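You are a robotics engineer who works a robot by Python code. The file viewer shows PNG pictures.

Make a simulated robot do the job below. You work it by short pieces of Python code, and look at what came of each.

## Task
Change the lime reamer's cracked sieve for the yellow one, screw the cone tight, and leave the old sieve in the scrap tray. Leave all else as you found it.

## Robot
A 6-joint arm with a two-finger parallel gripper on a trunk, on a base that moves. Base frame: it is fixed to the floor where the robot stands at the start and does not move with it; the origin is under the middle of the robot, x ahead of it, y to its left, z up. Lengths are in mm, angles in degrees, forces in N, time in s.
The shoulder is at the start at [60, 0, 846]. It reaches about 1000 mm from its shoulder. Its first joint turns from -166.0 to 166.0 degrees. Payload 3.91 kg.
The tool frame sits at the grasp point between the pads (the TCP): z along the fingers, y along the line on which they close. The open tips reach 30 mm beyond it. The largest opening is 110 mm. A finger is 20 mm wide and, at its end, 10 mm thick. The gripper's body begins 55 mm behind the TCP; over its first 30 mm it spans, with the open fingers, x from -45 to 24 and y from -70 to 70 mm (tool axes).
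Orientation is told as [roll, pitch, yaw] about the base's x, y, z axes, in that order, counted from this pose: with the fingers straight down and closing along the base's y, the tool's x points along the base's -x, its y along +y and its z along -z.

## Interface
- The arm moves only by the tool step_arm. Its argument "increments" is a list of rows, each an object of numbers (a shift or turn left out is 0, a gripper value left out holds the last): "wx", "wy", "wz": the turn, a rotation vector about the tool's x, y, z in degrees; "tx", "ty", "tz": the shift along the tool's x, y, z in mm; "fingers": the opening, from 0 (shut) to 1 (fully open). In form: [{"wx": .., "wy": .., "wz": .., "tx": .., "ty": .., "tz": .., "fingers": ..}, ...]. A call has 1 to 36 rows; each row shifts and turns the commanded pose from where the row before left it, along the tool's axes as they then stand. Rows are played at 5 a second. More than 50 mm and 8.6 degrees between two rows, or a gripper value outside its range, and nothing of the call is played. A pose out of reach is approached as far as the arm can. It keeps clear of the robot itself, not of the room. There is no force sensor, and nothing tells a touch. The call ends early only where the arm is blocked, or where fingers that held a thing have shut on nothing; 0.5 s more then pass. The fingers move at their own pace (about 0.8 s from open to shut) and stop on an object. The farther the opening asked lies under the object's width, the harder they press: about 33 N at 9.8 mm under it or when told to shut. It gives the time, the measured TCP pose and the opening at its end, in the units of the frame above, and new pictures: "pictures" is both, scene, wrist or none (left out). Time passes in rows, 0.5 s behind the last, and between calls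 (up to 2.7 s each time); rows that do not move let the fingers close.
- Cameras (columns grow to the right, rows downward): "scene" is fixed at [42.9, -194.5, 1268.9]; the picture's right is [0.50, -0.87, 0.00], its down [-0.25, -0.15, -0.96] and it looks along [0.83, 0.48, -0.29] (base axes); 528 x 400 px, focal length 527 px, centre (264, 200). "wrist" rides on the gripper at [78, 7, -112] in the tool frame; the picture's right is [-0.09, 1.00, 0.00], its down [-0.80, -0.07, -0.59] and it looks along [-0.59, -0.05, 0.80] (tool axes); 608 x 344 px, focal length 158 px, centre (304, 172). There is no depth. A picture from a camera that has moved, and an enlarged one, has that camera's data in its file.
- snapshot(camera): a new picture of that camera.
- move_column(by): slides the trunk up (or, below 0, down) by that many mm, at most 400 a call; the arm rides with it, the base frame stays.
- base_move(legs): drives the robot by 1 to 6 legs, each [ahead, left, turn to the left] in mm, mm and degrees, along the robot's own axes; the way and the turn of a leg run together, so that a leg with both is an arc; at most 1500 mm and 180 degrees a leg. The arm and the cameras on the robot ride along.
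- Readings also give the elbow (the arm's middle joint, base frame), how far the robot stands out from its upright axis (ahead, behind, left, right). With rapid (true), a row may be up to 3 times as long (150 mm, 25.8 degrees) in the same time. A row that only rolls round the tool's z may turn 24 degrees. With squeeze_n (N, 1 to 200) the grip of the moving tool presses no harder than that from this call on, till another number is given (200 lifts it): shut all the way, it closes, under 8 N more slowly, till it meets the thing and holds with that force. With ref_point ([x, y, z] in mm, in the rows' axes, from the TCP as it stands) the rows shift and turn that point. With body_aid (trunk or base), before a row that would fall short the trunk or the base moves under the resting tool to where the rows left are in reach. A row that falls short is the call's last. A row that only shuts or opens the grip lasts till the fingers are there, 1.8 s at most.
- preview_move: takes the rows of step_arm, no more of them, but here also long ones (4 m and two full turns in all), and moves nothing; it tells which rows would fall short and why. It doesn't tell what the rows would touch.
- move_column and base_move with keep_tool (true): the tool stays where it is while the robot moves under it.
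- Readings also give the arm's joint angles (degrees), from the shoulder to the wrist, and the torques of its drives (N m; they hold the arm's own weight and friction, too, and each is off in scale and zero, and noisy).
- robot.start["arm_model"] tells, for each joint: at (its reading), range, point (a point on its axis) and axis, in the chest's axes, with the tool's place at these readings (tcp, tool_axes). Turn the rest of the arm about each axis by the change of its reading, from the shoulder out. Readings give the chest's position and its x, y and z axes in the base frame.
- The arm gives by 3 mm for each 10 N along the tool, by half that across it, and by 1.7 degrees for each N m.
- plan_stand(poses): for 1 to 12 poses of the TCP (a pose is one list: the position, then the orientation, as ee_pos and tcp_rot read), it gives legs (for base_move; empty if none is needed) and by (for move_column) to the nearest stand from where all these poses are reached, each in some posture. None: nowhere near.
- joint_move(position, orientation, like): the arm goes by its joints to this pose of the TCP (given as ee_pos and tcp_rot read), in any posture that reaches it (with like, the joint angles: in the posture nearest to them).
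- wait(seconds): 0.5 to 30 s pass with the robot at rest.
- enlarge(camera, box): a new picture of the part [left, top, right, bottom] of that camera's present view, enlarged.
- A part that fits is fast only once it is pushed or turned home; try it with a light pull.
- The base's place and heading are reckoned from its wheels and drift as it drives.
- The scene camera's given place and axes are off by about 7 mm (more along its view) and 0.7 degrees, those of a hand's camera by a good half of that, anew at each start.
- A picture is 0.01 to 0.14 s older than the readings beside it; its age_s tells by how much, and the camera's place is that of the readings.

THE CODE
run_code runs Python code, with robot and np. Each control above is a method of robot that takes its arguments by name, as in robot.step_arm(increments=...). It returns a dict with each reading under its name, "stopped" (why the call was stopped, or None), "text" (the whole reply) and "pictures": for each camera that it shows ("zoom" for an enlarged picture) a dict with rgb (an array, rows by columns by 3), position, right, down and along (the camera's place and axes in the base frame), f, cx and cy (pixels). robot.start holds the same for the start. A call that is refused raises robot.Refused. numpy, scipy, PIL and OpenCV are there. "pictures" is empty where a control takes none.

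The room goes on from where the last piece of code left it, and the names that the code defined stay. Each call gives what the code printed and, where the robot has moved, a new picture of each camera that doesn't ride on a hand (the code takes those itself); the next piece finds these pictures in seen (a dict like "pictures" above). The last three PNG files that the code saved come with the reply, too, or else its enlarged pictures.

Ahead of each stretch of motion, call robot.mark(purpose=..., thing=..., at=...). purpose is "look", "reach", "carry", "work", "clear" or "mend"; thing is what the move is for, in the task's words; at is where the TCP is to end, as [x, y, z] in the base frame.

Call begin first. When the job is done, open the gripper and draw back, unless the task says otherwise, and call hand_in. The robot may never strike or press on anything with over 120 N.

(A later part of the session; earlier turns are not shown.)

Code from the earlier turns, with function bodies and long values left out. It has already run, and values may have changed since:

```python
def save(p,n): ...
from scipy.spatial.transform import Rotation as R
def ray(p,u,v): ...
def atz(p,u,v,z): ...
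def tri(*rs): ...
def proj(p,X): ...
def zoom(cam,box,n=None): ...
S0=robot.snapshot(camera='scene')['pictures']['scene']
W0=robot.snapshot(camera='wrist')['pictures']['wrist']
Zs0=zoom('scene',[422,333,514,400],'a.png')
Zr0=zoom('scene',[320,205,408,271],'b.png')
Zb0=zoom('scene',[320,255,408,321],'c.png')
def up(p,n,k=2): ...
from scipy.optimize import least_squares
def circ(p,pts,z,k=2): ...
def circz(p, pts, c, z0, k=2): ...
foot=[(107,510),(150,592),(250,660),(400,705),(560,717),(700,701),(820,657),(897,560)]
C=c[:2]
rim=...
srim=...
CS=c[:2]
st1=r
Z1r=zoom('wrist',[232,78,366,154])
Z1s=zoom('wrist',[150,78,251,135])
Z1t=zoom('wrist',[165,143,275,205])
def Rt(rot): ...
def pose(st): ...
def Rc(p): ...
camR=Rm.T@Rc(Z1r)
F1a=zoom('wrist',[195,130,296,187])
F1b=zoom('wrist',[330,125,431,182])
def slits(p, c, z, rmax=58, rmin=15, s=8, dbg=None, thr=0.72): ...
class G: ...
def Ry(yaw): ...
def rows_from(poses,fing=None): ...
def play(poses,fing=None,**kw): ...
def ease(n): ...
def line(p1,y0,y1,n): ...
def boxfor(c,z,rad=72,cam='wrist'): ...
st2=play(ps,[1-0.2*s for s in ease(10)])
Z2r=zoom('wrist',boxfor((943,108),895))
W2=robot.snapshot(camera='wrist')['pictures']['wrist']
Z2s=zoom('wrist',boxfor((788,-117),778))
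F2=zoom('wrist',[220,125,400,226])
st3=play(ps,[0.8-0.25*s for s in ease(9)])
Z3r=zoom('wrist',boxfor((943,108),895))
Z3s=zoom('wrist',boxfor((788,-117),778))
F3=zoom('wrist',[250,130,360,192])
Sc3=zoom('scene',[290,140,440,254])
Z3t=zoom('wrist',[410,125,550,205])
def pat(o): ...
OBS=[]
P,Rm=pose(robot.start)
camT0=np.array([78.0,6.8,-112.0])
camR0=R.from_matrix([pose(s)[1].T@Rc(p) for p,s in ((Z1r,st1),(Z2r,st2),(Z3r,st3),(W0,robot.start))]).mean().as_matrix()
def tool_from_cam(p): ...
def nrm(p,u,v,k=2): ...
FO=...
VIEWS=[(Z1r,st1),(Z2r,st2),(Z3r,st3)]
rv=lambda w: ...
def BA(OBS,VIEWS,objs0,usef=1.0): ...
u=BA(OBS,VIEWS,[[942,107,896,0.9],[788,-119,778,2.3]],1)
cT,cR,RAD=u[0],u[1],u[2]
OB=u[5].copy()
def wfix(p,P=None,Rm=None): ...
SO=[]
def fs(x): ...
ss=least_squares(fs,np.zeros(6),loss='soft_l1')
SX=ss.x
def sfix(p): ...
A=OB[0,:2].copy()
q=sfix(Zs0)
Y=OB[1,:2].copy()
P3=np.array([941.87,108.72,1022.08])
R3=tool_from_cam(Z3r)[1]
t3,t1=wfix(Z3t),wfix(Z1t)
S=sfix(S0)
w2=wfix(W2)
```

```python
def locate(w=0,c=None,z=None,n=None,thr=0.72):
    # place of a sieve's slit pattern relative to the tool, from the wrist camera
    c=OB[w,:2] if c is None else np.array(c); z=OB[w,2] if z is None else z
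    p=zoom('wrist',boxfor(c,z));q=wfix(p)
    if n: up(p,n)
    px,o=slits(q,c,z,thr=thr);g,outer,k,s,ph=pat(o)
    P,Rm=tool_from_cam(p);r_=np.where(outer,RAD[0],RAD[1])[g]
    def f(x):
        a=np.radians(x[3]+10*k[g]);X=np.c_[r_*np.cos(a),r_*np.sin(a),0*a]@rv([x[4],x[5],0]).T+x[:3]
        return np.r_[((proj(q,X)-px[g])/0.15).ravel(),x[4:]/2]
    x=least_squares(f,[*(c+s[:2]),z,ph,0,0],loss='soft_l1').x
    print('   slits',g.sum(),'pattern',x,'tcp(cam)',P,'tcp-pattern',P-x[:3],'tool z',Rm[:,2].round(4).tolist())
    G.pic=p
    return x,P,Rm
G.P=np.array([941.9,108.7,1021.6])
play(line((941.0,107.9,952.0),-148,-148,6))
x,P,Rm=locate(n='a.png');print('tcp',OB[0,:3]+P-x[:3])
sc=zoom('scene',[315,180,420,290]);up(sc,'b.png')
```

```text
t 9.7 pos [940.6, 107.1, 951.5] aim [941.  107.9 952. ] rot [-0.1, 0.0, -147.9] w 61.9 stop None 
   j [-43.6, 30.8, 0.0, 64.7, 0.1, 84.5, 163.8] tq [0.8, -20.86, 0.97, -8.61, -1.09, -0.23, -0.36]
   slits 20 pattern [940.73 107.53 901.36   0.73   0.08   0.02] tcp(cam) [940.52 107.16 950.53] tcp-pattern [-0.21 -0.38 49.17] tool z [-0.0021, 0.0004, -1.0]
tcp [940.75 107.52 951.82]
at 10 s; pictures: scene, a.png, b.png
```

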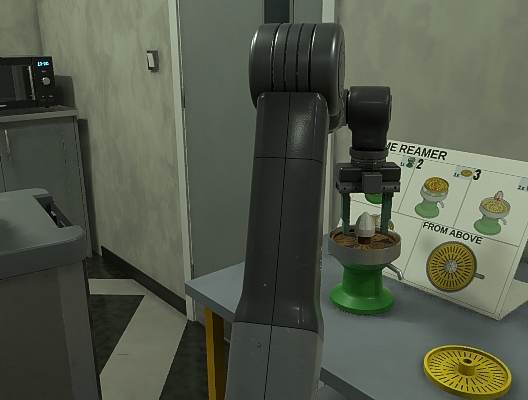

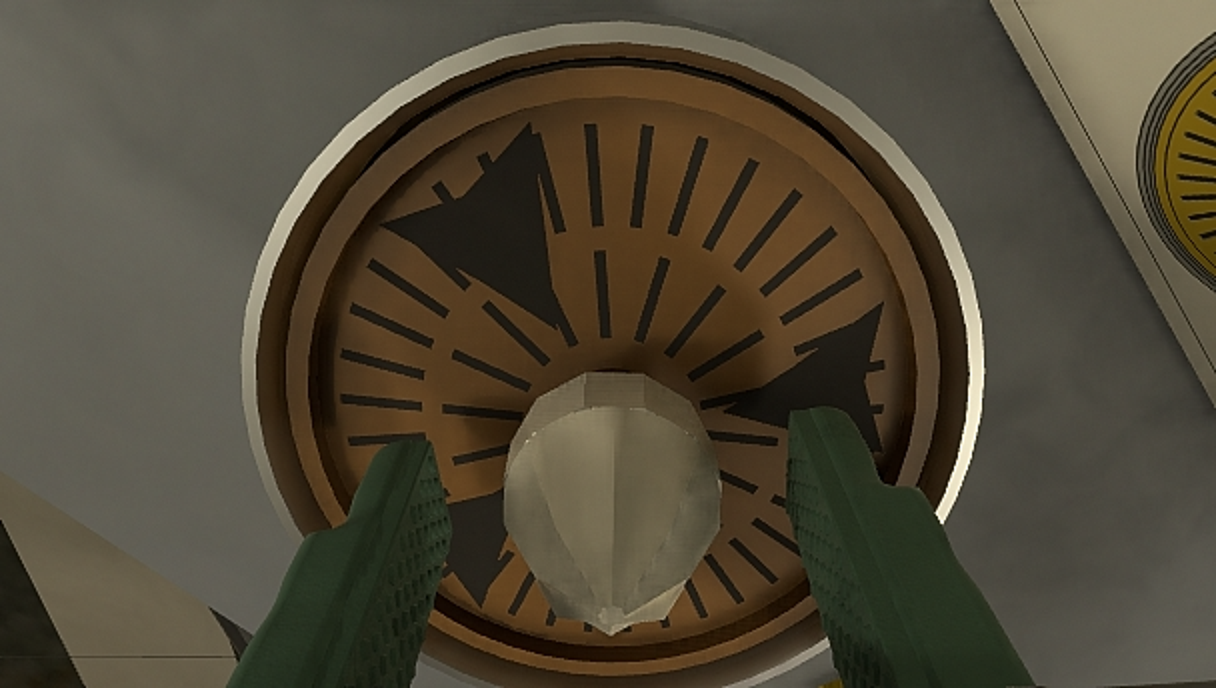

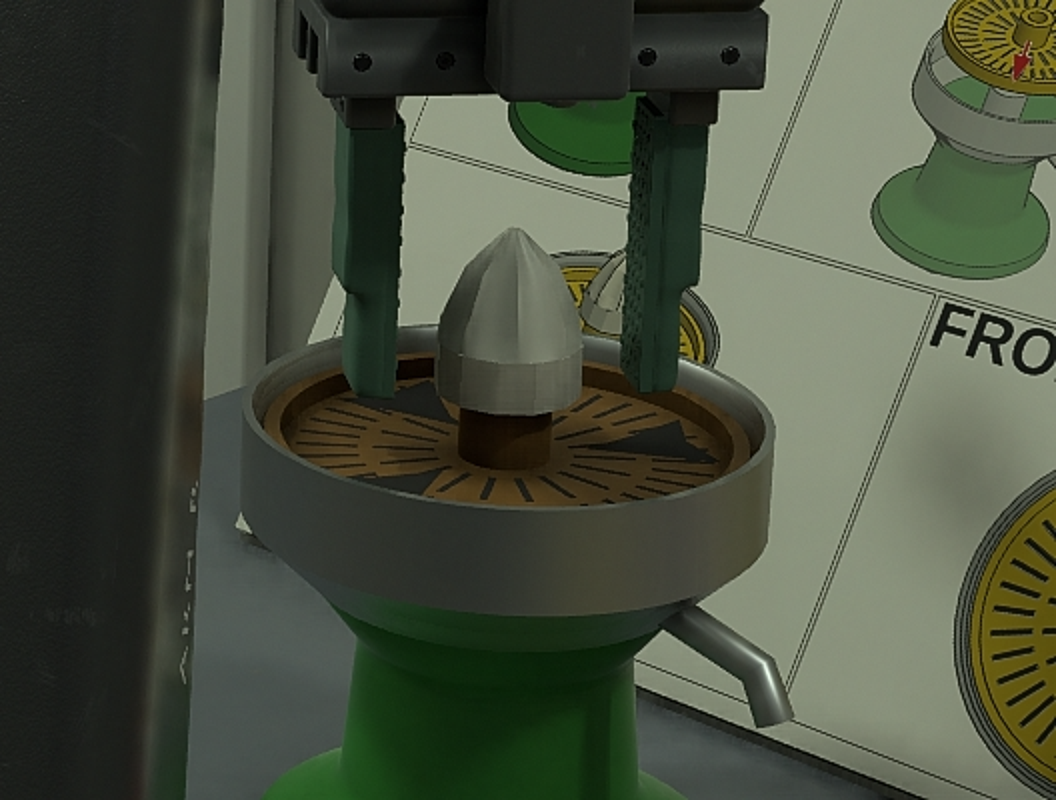

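```python
robot.mark(purpose="work",thing="cone of the lime reamer",at=[941,108,952])
p0=G.P.copy()
ps=[(p0,Ry(-148))]+[(p0,Ry(-148+a)) for a in (0,4,10,17,24)]
play(ps,[0.0]+[None]*5)
x,P,Rm=locate(n='a.png');print('tcp',OB[0,:3]+P-x[:3])
sc=zoom('scene',[315,180,420,290]);up(sc,'b.png')
```

```text
t 11.7 pos [940.6, 107.3, 951.9] aim [941.  107.9 952. ] rot [-0.2, 0.0, -124.1] w 36.5 stop None 
   j [-43.6, 30.7, 0.0, 64.7, 0.2, 84.6, 140.0] tq [1.34, -22.77, 0.77, -9.43, -1.52, 0.39, -0.34]
   slits 21 pattern [941.53 107.63 901.93   1.15  -0.1    0.13] tcp(cam) [941.48 107.42 951.15] tcp-pattern [-0.05 -0.21 49.22] tool z [-0.003, 0.0016, -1.0]
tcp [940.91 107.69 951.86]
at 12 s; pictures: scene, a.png, b.png
```

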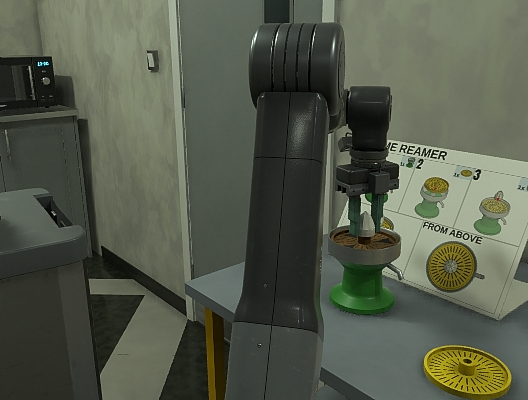

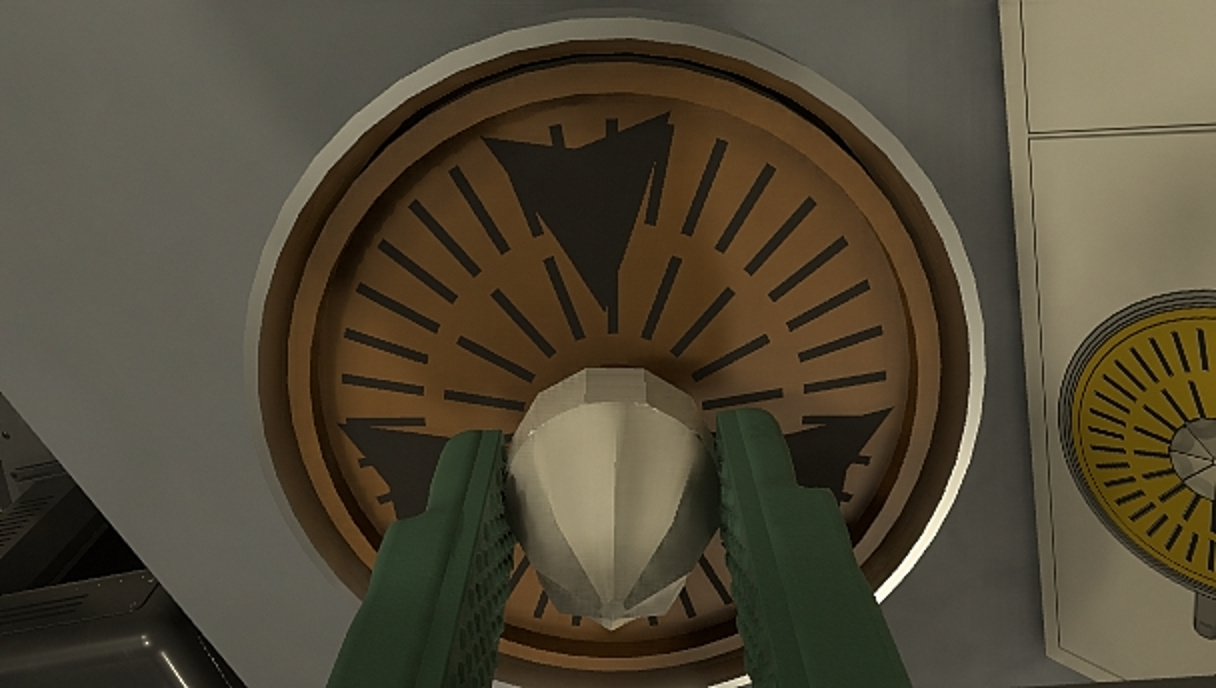

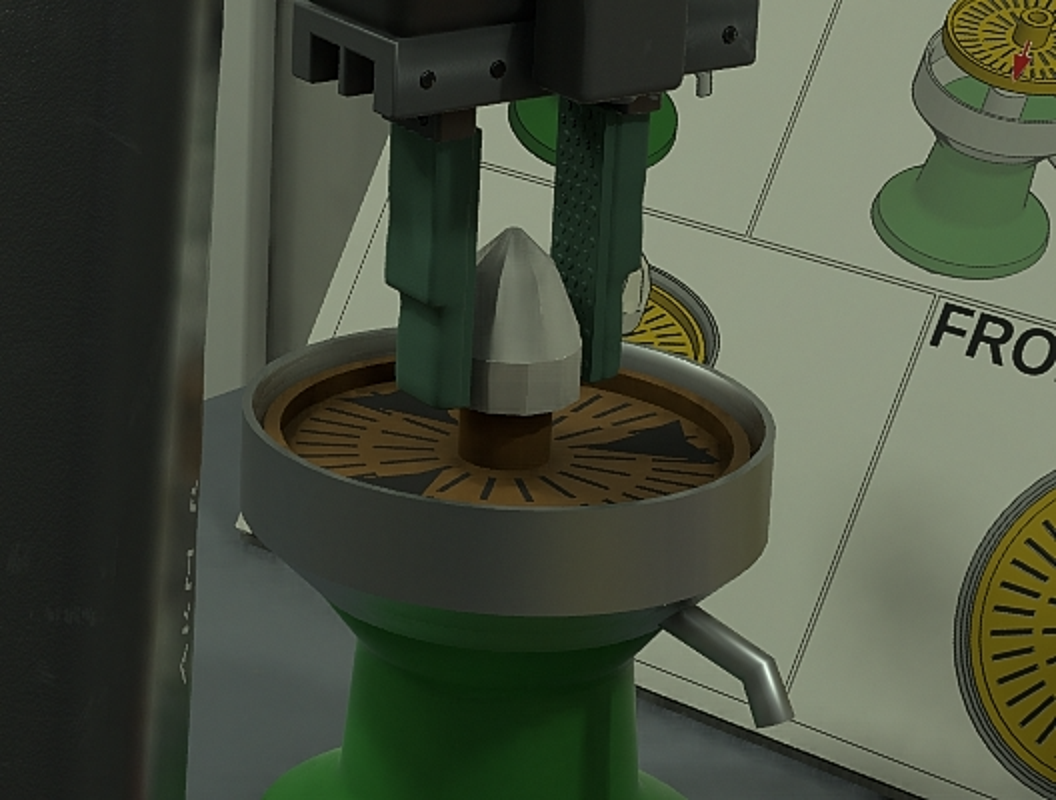

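```python
def screw(y0,y1,dz,n,fing=None,pre=[],pref=[],**kw):
    p0=G.P.copy()
    ps=[(p0+[0,0,dz*s],Ry(y0+(y1-y0)*s)) for s in ease(n)]
    return play(pre+ps,pref+[fing]*n,**kw)
def tipz():
    p=zoom('scene',[322,195,410,261]);return p
T0=tipz()
try:
    screw(-124,179,3.0,16)
except robot.Refused as e:
    print('refused',e)
x,P,Rm=locate(n='a.png');print('tcp',OB[0,:3]+P-x[:3])
T1=tipz();up(T1,'b.png');print(2*proj(sfix(T1),[[*A,z] for z in (964.25,966,968,970)]))
```

```text
t 15.2 pos [939.8, 107.2, 952.1] aim [941.  107.9 955. ] rot [-0.2, 0.0, 179.3] w 36.5 stop None 
   j [-43.6, 30.5, 0.0, 64.8, 0.2, 84.5, -163.4] tq [1.88, -23.89, 1.02, -10.59, -2.15, 0.26, -0.33]
   slits 19 pattern [941.87 107.73 900.59   1.44   0.14   0.02] tcp(cam) [941.57 107.65 950.78] tcp-pattern [-0.3  -0.08 50.19] tool z [0.0006, 0.0036, -1.0]
tcp [940.66 107.81 952.84]
[[524.17 200.8 ]
 [524.69 190.07]
 [525.29 177.8 ]
 [525.88 165.51]]
at 15 s; pictures: scene, a.png, b.png
```

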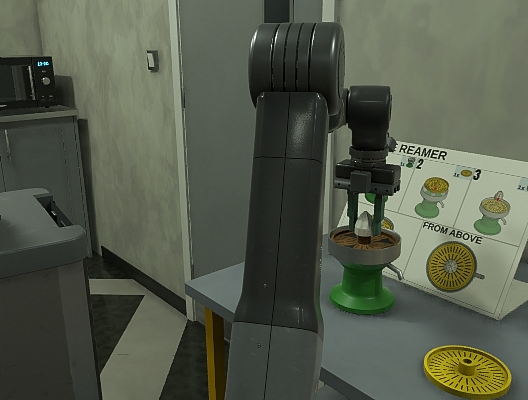

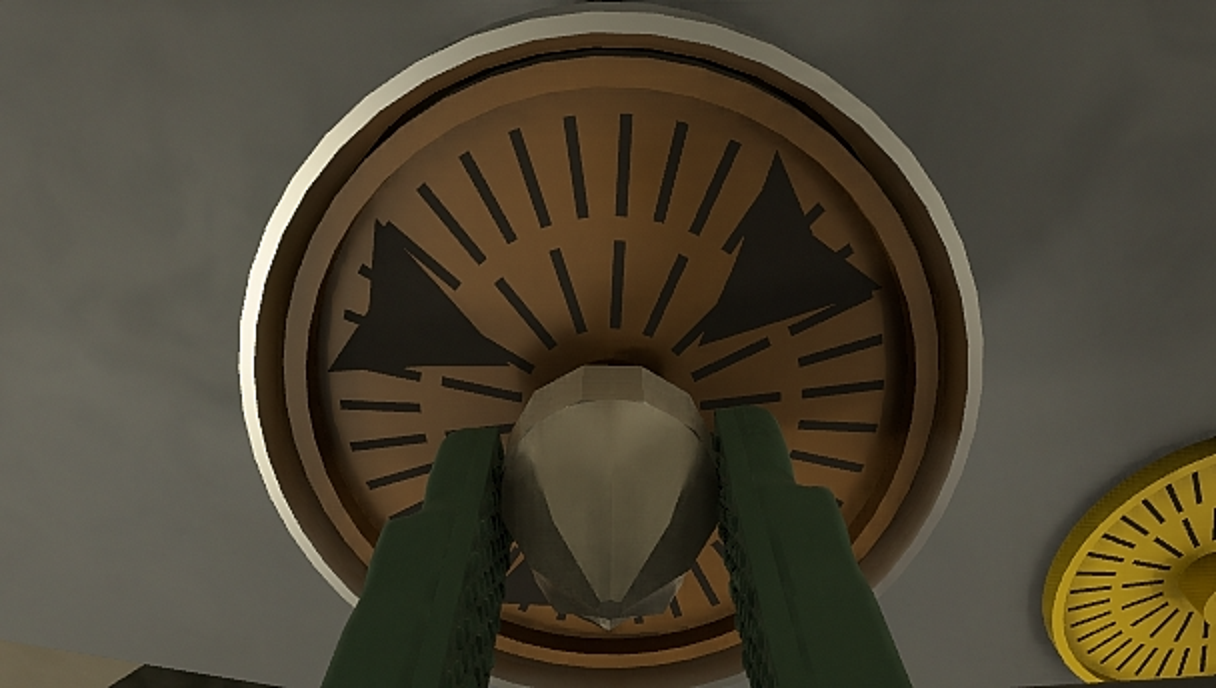

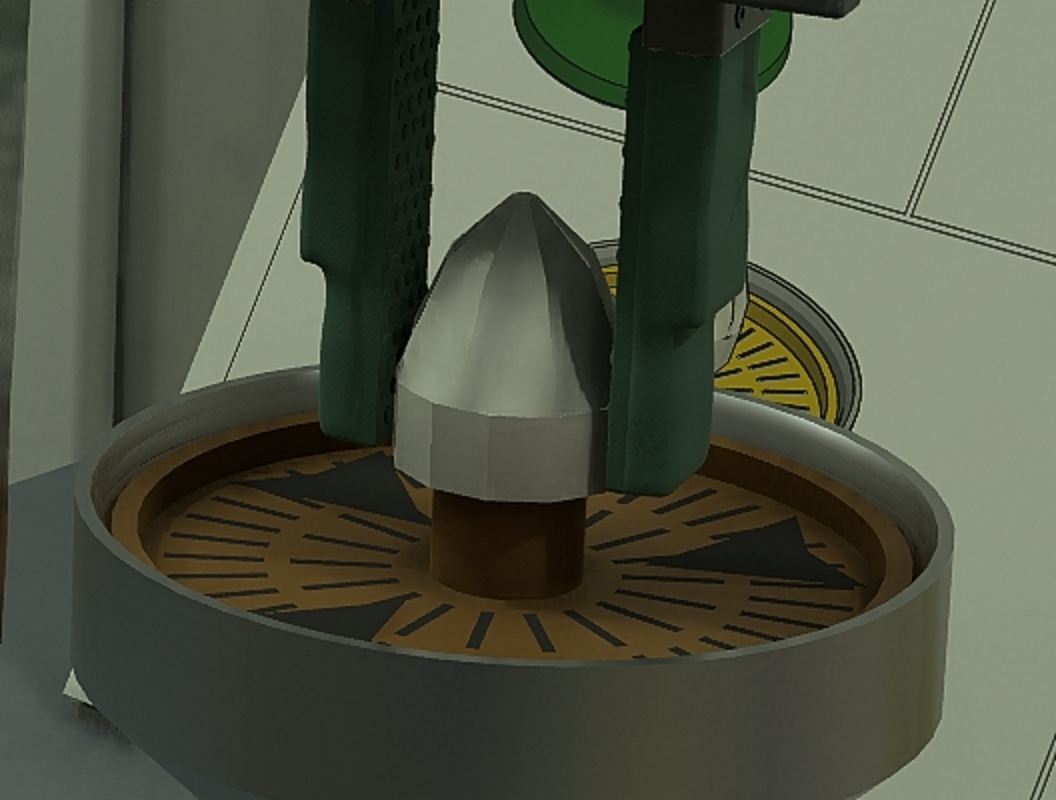

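```python
def tcp(n=None):
    x,P,Rm=locate(n=n);t=OB[0,:3]+P-x[:3];print('   tcp',t);return t
screw(179,-149.5,-1.9,16,pre=[(G.P.copy(),G.R)],pref=[0.46])
t=tcp()
d=np.array([*A,953.0])-t;print('corr',d)
if np.abs(d).max()<3.5:
    G.P=t.copy();p=np.array([*A,953.0]) if np.abs(d).max()>0.6 else t
    pre=[(p,G.R),(p,G.R)] if np.abs(d).max()>0.6 else [(p,G.R)]
    ps=pre+[(p+[0,0,3.0*s],Ry(-149.5+330*s)) for s in ease(16)]
    play(ps,([None] if len(pre)==2 else [])+[0.0]+[None]*16)
    t=tcp('a.png');T2=tipz();up(T2,'b.png')
```

```text
t 19.5 pos [942.0, 106.4, 953.8] aim [941.  107.9 953.1] rot [-0.1, -0.2, -149.8] w 50.6 stop None 
   j [-43.6, 30.8, 0.0, 64.3, 0.1, 85.0, 165.7] tq [-0.2, -21.05, 0.78, -9.28, -1.06, -0.23, -0.28]
   slits 20 pattern [942.33 107.83 901.33   0.55   0.13  -0.01] tcp(cam) [942.41 107.09 953.02] tcp-pattern [ 0.09 -0.74 51.69] tool z [-0.002, 0.0008, -1.0]
   tcp [941.05 107.16 954.33]
corr [-0.09  0.74 -1.33]
t 23.9 pos [941.9, 108.9, 954.1] aim [941.  107.9 956. ] rot [0.1, 0.2, -179.2] w 36.6 stop None 
   j [-43.7, 30.6, 0.0, 64.6, -0.1, 84.6, -164.6] tq [-0.66, -24.14, 1.09, -10.03, -0.86, 0.56, -0.28]
   slits 18 pattern [942.18 107.35 902.04   1.64   0.07   0.03] tcp(cam) [943.13 107.4  953.38] tcp-pattern [ 0.96  0.05 51.34] tool z [0.0027, -0.0015, -1.0]
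   tcp [941.91 107.94 953.98]
at 24 s; pictures: scene, a.png, b.png
```

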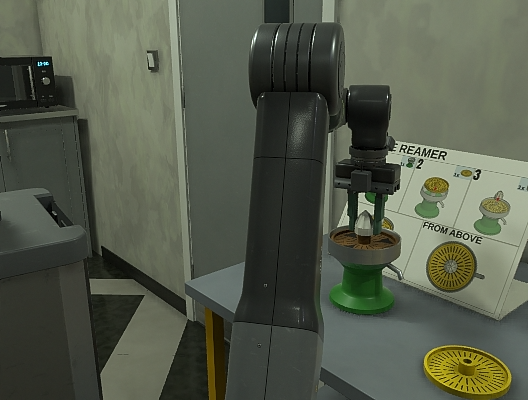

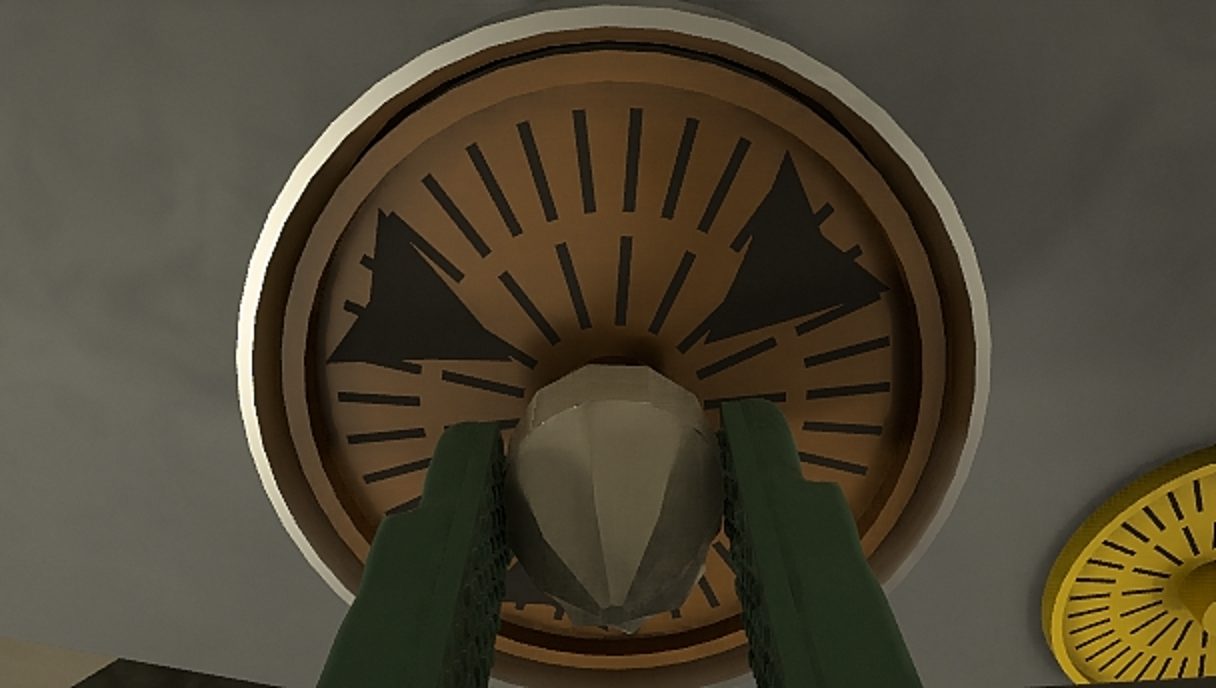

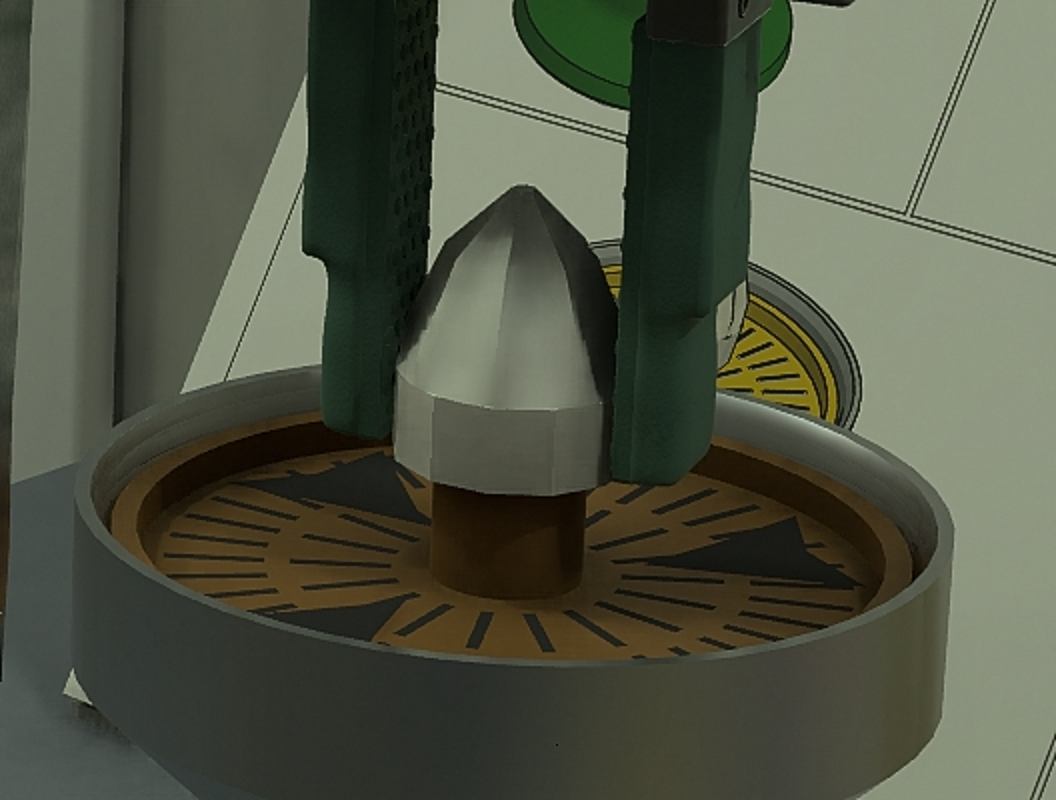

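```python
screw(180.5,-149.5,-2.3,16,pre=[(G.P.copy(),G.R)],pref=[0.46])
t=tcp()
d=np.array([*A,954.1])-t;print('corr',d)
if np.abs(d).max()<1.3:
    screw(-149.5,180.5,3.2,16,pre=[(G.P.copy(),G.R)],pref=[0.0])
    t=tcp('a.png');T3=tipz();up(T3,'b.png')
```

```text
t 28.2 pos [940.9, 108.4, 951.7] aim [941.  107.9 953.7] rot [-0.1, -0.1, -149.8] w 50.5 stop None 
   j [-43.6, 30.7, 0.0, 64.6, 0.1, 84.6, 165.7] tq [0.84, -20.46, 0.82, -8.92, -1.15, -0.07, -0.31]
   slits 18 pattern [942.1  108.73 901.49   0.53   0.09   0.17] tcp(cam) [942.43 108.8  951.88] tcp-pattern [ 0.33  0.07 50.39] tool z [-0.0009, 0.0024, -1.0]
   tcp [941.29 107.97 953.04]
corr [-0.33 -0.07  1.06]
t 32.4 pos [940.3, 107.8, 953.7] aim [941.  107.9 956.9] rot [-0.3, 0.0, -179.3] w 36.4 stop None 
   j [-43.5, 30.5, 0.0, 64.5, 0.3, 84.7, -164.7] tq [1.67, -24.07, 1.09, -10.81, -1.81, 0.4, -0.32]
   slits 18 pattern [942.48 106.86 901.72   1.27   0.1   -0.04] tcp(cam) [942.74 106.72 953.13] tcp-pattern [ 0.26 -0.14 51.41] tool z [-0.0, 0.0042, -1.0]
   tcp [941.22 107.76 954.05]
at 32 s; pictures: scene, a.png, b.png
```

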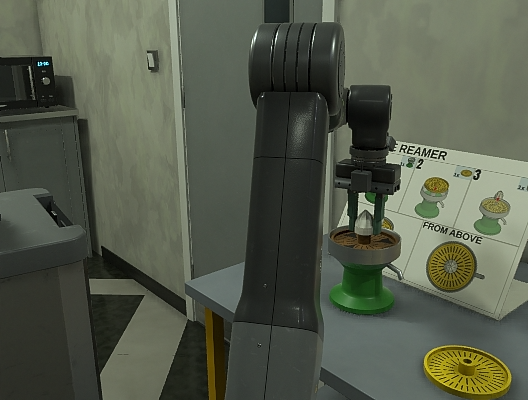

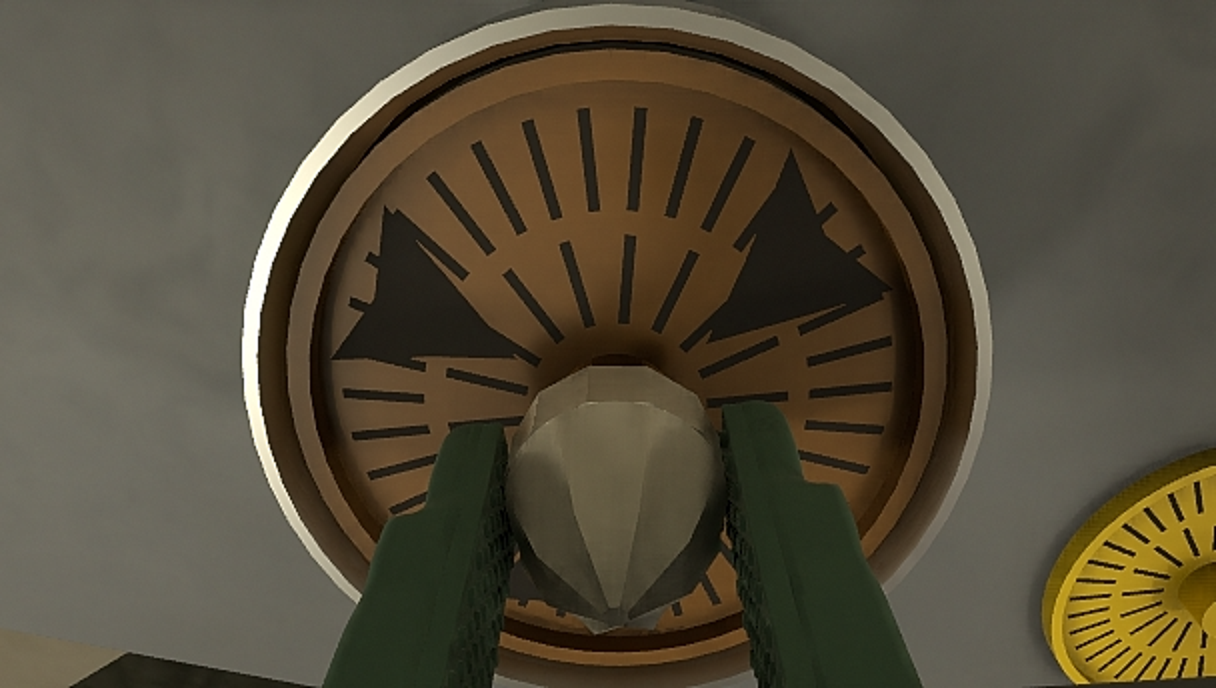

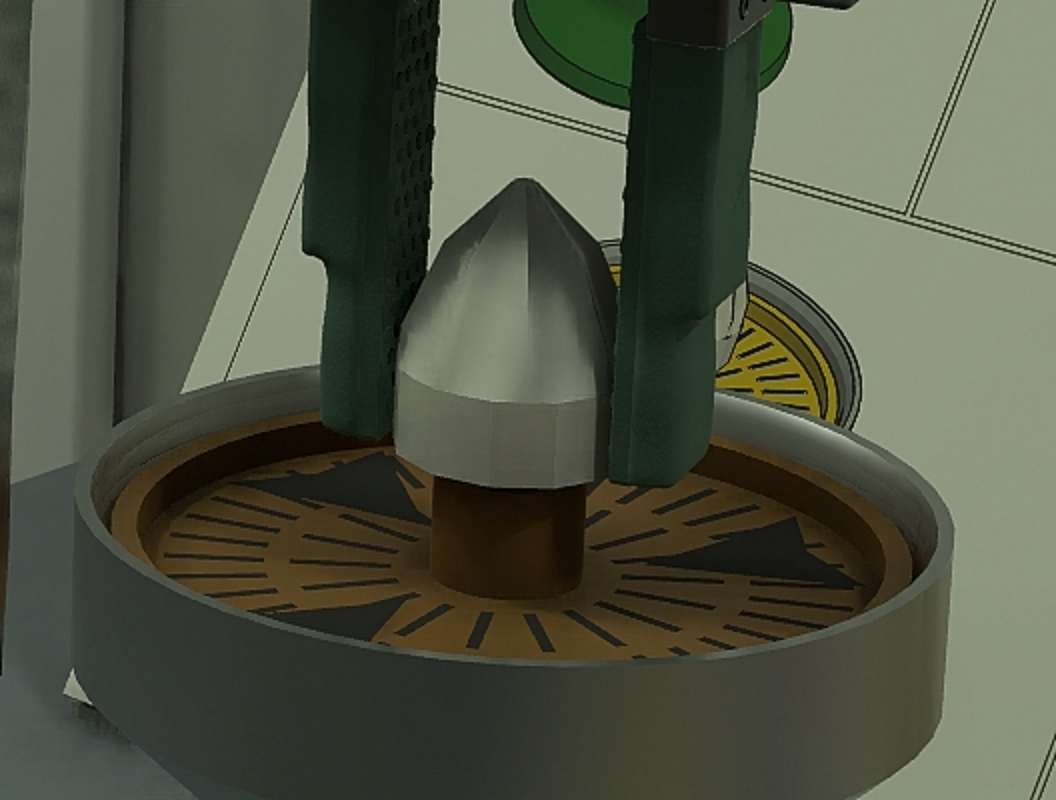

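```python
screw(180.5,-149.5,-1.1,16,pre=[(G.P.copy(),G.R)],pref=[0.46])
t=tcp()
d=np.array([*A,955.6])-t;print('corr',d)
if np.abs(d).max()<1.3:
    screw(-149.5,180.5,3.2,16,pre=[(G.P.copy(),G.R)],pref=[0.0])
    t=tcp('a.png');T4=tipz();up(T4,'b.png')
```

```text
t 36.6 pos [940.8, 107.6, 955.2] aim [941.  107.9 955.8] rot [-0.1, 0.1, -149.8] w 50.5 stop None 
   j [-43.7, 30.6, 0.0, 64.4, 0.1, 85.0, 165.8] tq [0.6, -19.95, 0.9, -9.38, -1.13, -0.09, -0.31]
   slits 18 pattern [942.03 107.55 901.08   0.16   0.07   0.02] tcp(cam) [941.96 107.91 953.52] tcp-pattern [-0.08  0.36 52.44] tool z [-0.0006, 0.0007, -1.0]
   tcp [940.88 108.25 955.08]
corr [ 0.08 -0.36  0.52]
t 40.8 pos [942.4, 108.3, 955.9] aim [941.  107.9 959. ] rot [-0.2, 0.0, -179.3] w 36.5 stop None 
   j [-43.6, 30.6, 0.0, 64.2, 0.1, 85.2, -164.7] tq [0.75, -24.41, 0.8, -10.44, -1.52, 0.0, -0.34]
   slits 19 pattern [942.97 107.59 902.73   1.44  -0.02  -0.01] tcp(cam) [943.28 107.65 956.2 ] tcp-pattern [ 0.31  0.06 53.47] tool z [-0.0013, -0.0003, -1.0]
   tcp [941.27 107.95 956.12]
at 41 s; pictures: scene, a.png, b.png
```

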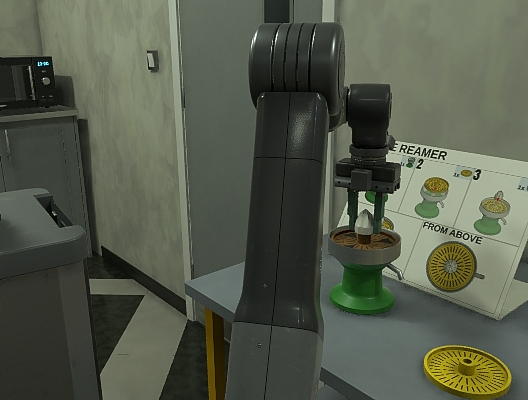

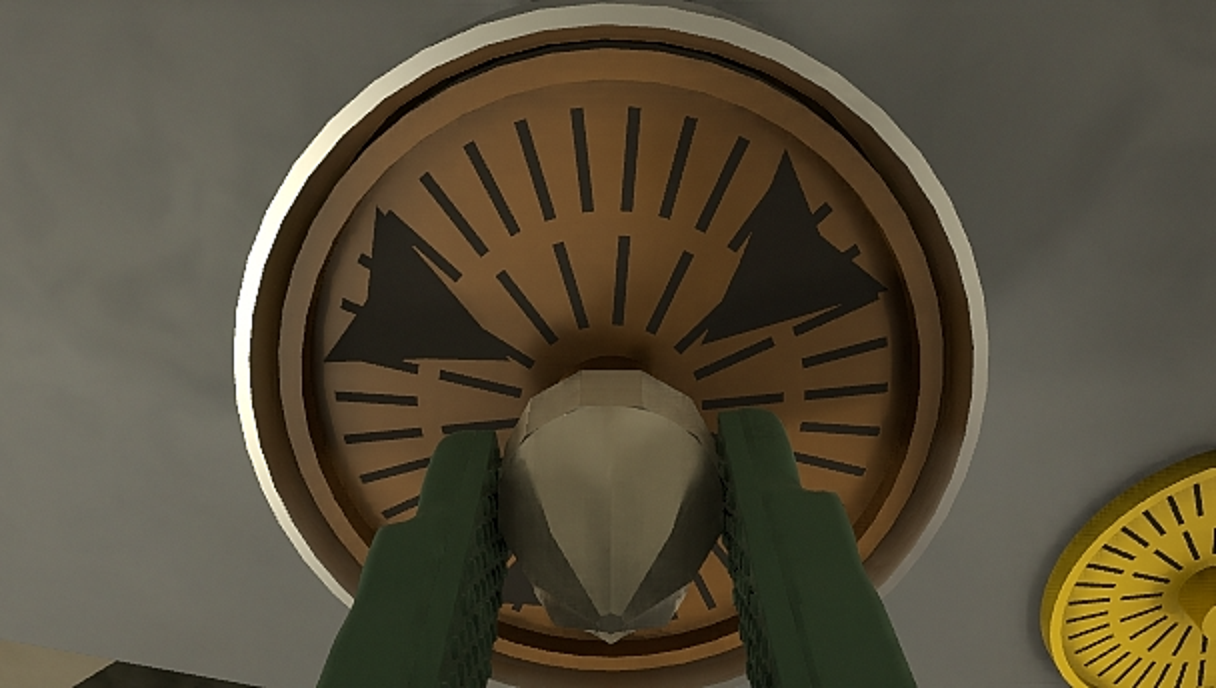

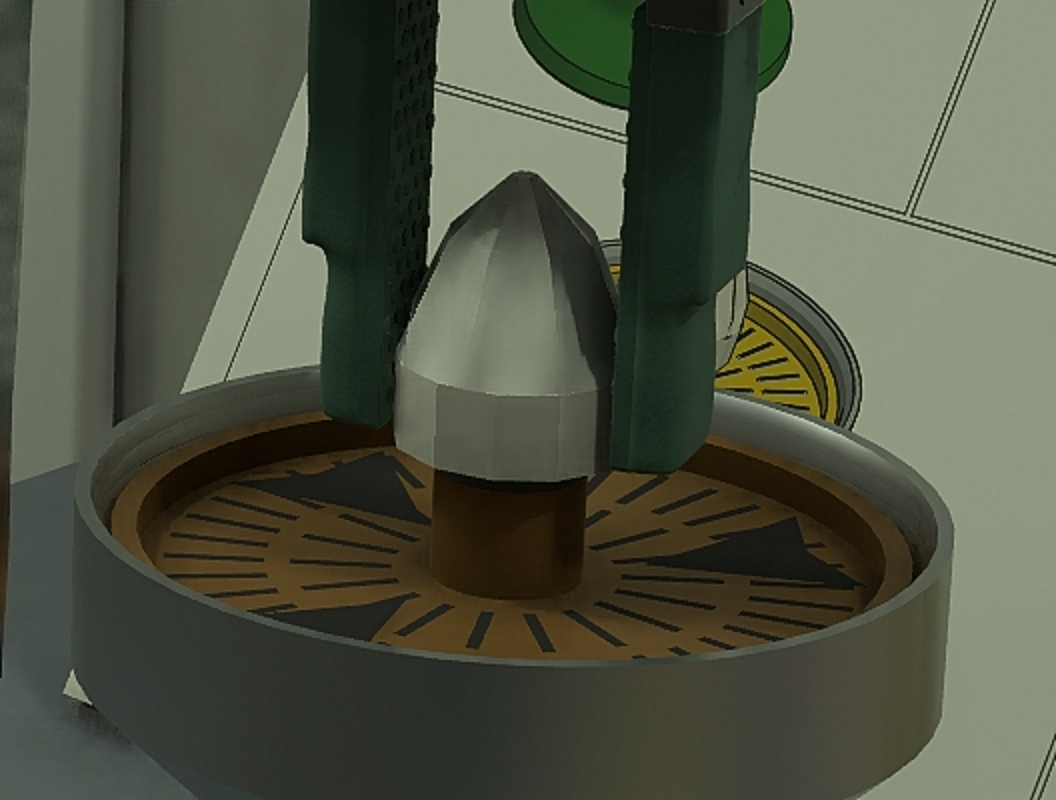

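```python
screw(180.5,-149.5,-1.9,16,pre=[(G.P.copy(),G.R)],pref=[0.46])
t=tcp()
d=np.array([*A,956.6])-t;print('corr',d)
if np.abs(d).max()<1.3:
    screw(-149.5,180.5,3.4,16,pre=[(G.P.copy(),G.R)],pref=[0.0])
    t=tcp('a.png');T5=tipz();up(T5,'b.png')
```

```text
t 44.8 pos [942.1, 108.6, 955.6] aim [941.  107.9 957.1] rot [-0.1, 0.1, -149.8] w 50.2 stop None 
   j [-43.6, 30.6, 0.0, 64.3, 0.1, 85.0, 165.8] tq [0.35, -20.64, 1.04, -8.96, -1.07, -0.19, -0.38]
   slits 19 pattern [940.98 109.59 902.08  -0.11   0.     0.07] tcp(cam) [941.04 109.75 955.46] tcp-pattern [ 0.06  0.17 53.38] tool z [-0.0007, 0.0027, -1.0]
   tcp [941.02 108.06 956.03]
corr [-0.06 -0.17  0.57]
t 49.0 pos [941.7, 108.0, 959.4] aim [941.  107.9 960.5] rot [0.1, -0.1, -179.3] w 36.3 stop None 
   j [-43.7, 30.6, 0.0, 63.8, -0.1, 85.8, -164.7] tq [-0.17, -20.31, 1.14, -9.18, -1.08, -0.04, -0.3]
   slits 21 pattern [941.72 108.46 902.68   1.08   0.1   -0.04] tcp(cam) [941.47 108.33 959.29] tcp-pattern [-0.25 -0.13 56.61] tool z [-0.0013, -0.0025, -1.0]
   tcp [940.71 107.77 959.26]
at 49 s; pictures: scene, a.png, b.png
```

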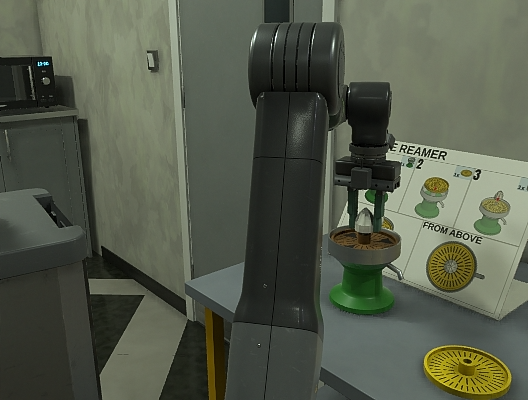

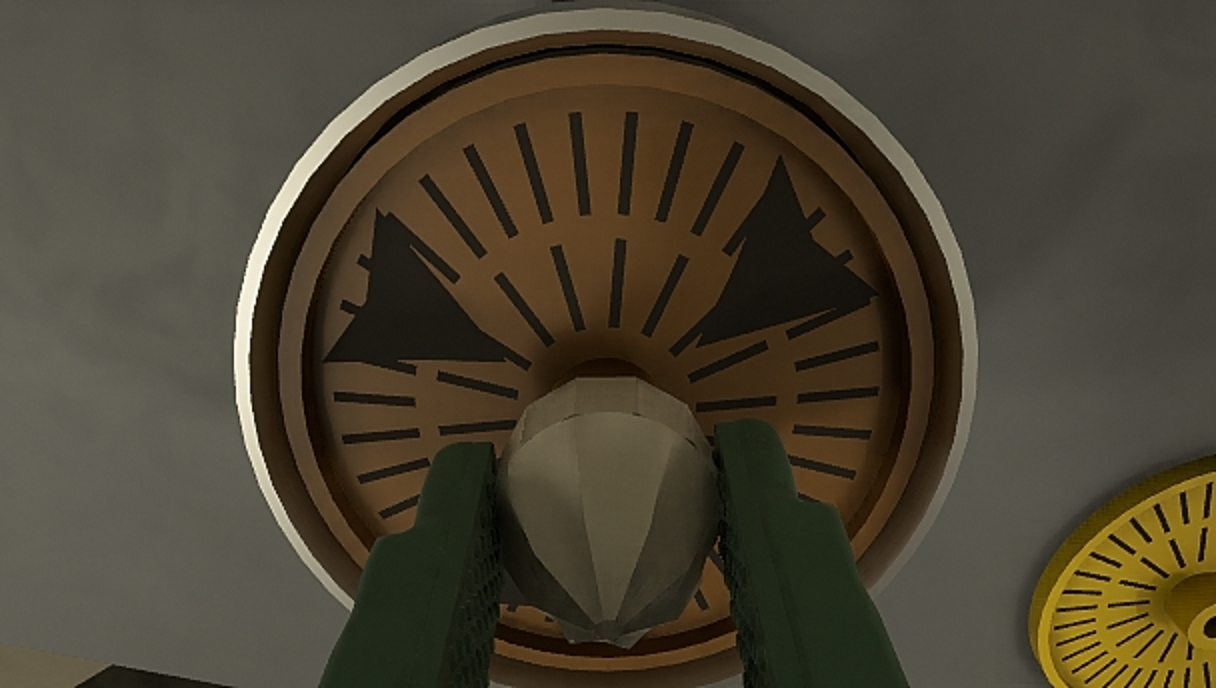

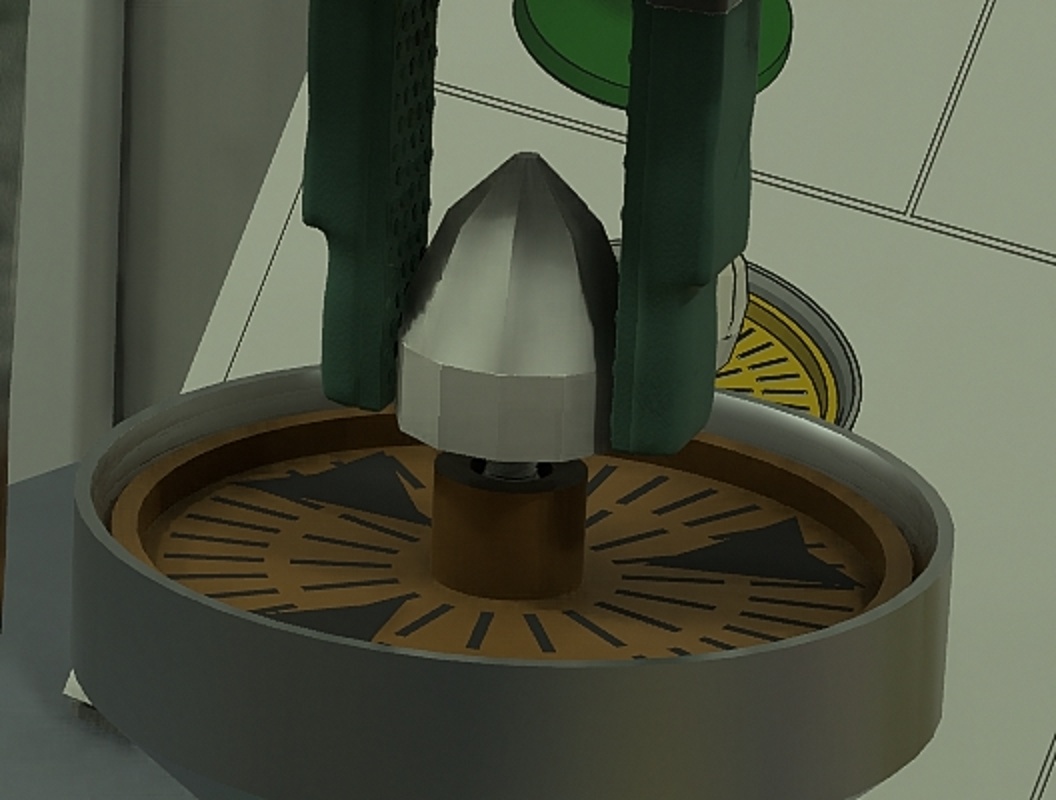

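```python
from scipy.interpolate import BSpline
def curve(ctrl,y0,y1,vmax=36,v0=8,v1=4,acc=9,ya=0.0,yb=1.0):
    c=np.array([G.P]+list(ctrl),float);k=min(2,len(c)-1);n=len(c)
    kn=np.r_[np.zeros(k),np.linspace(0,1,n-k+1),np.ones(k)]
    X=BSpline(kn,c,k)(np.linspace(0,1,2000));s=np.r_[0,np.cumsum(np.linalg.norm(np.diff(X,axis=0),axis=1))]
    v=np.minimum(vmax,np.minimum(np.sqrt(v0**2*0.25+2*acc*s),np.sqrt(v1**2*0.25+2*acc*0.6*(s[-1]-s))))
    T=np.r_[0,np.cumsum(np.diff(s)/(0.5*(v[1:]+v[:-1])))];N=int(np.ceil(T[-1]))
    out=[]
    for i in range(1,N+1):
        p=np.array([np.interp(T[-1]*i/N,T,X[:,j]) for j in range(3)])
        f=np.clip((i/N-ya)/(yb-ya),0,1);f=0.5*f+0.5*(3*f*f-2*f**3)
        out.append((p,Ry(y0+(y1-y0)*f)))
    return out
G.P=np.array([940.9,107.9,959.4])
CONE=np.array([790.,60.])
ps=curve([(940.9,107.9,975),(940.9,107.9,1005),(*CONE,1000),(*CONE,860),(*CONE,811.5)],180.5,150,ya=0.15,yb=0.7)
print(np.array([p for p,_ in ps]).round(0).tolist())
print(robot.preview_move(increments=rows_from(ps)[0])['text'])
```

```text
[[941.0, 108.0, 967.0], [941.0, 108.0, 984.0], [927.0, 104.0, 1000.0], [897.0, 94.0, 1003.0], [864.0, 83.0, 1002.0], [831.0, 73.0, 997.0], [804.0, 64.0, 978.0], [791.0, 60.0, 946.0], [790.0, 60.0, 913.0], [790.0, 60.0, 883.0], [790.0, 60.0, 859.0], [790.0, 60.0, 840.0], [790.0, 60.0, 825.0], [790.0, 60.0, 816.0], [790.0, 60.0, 812.0]]
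every row is in reach
at 49 s; pictures: scene
```

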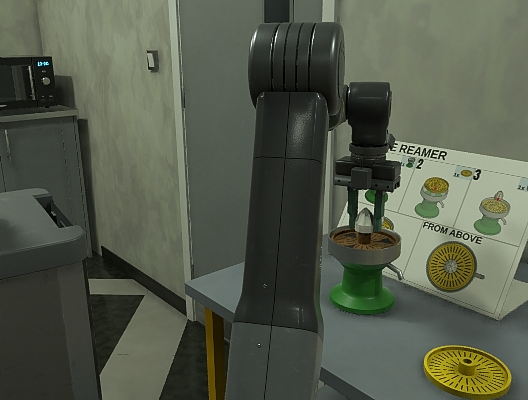

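```python
ConeHeld=zoom('wrist',[254,125,355,182])
robot.mark(purpose="carry",thing="cone of the lime reamer",at=[790,60,811.5])
play(ps)
W4=robot.snapshot(camera='wrist')['pictures']['wrist'];up(W4,'a.png')
T6=tipz();up(T6,'b.png')
uv=proj(sfix(S0),[*CONE,800]);Tc=zoom('scene',[int(uv[0]-44),int(uv[1]-33),int(uv[0]+44),int(uv[1]+33)]);up(Tc,'c.png')
print(2*proj(sfix(Tc),[[*CONE,780.5+43.8],[*CONE,780.5]]))
```

```text
t 50.1 pos [892.5, 93.6, 1001.7] aim [790.   60.  811.5] rot [0.1, 0.1, 175.0] w 0.0 stop stopped in row 5: the held thing left the tool; the commanded pose is now the measured one 
   j [-43.6, 22.8, 0.0, 67.8, -0.1, 89.3, -159.1] tq [0.94, -17.84, 1.02, -9.22, -1.21, -0.15, -0.32]
[[536.83 255.21]
 [523.59 533.21]]
at 50 s; pictures: scene, a.png, b.png, c.png
```

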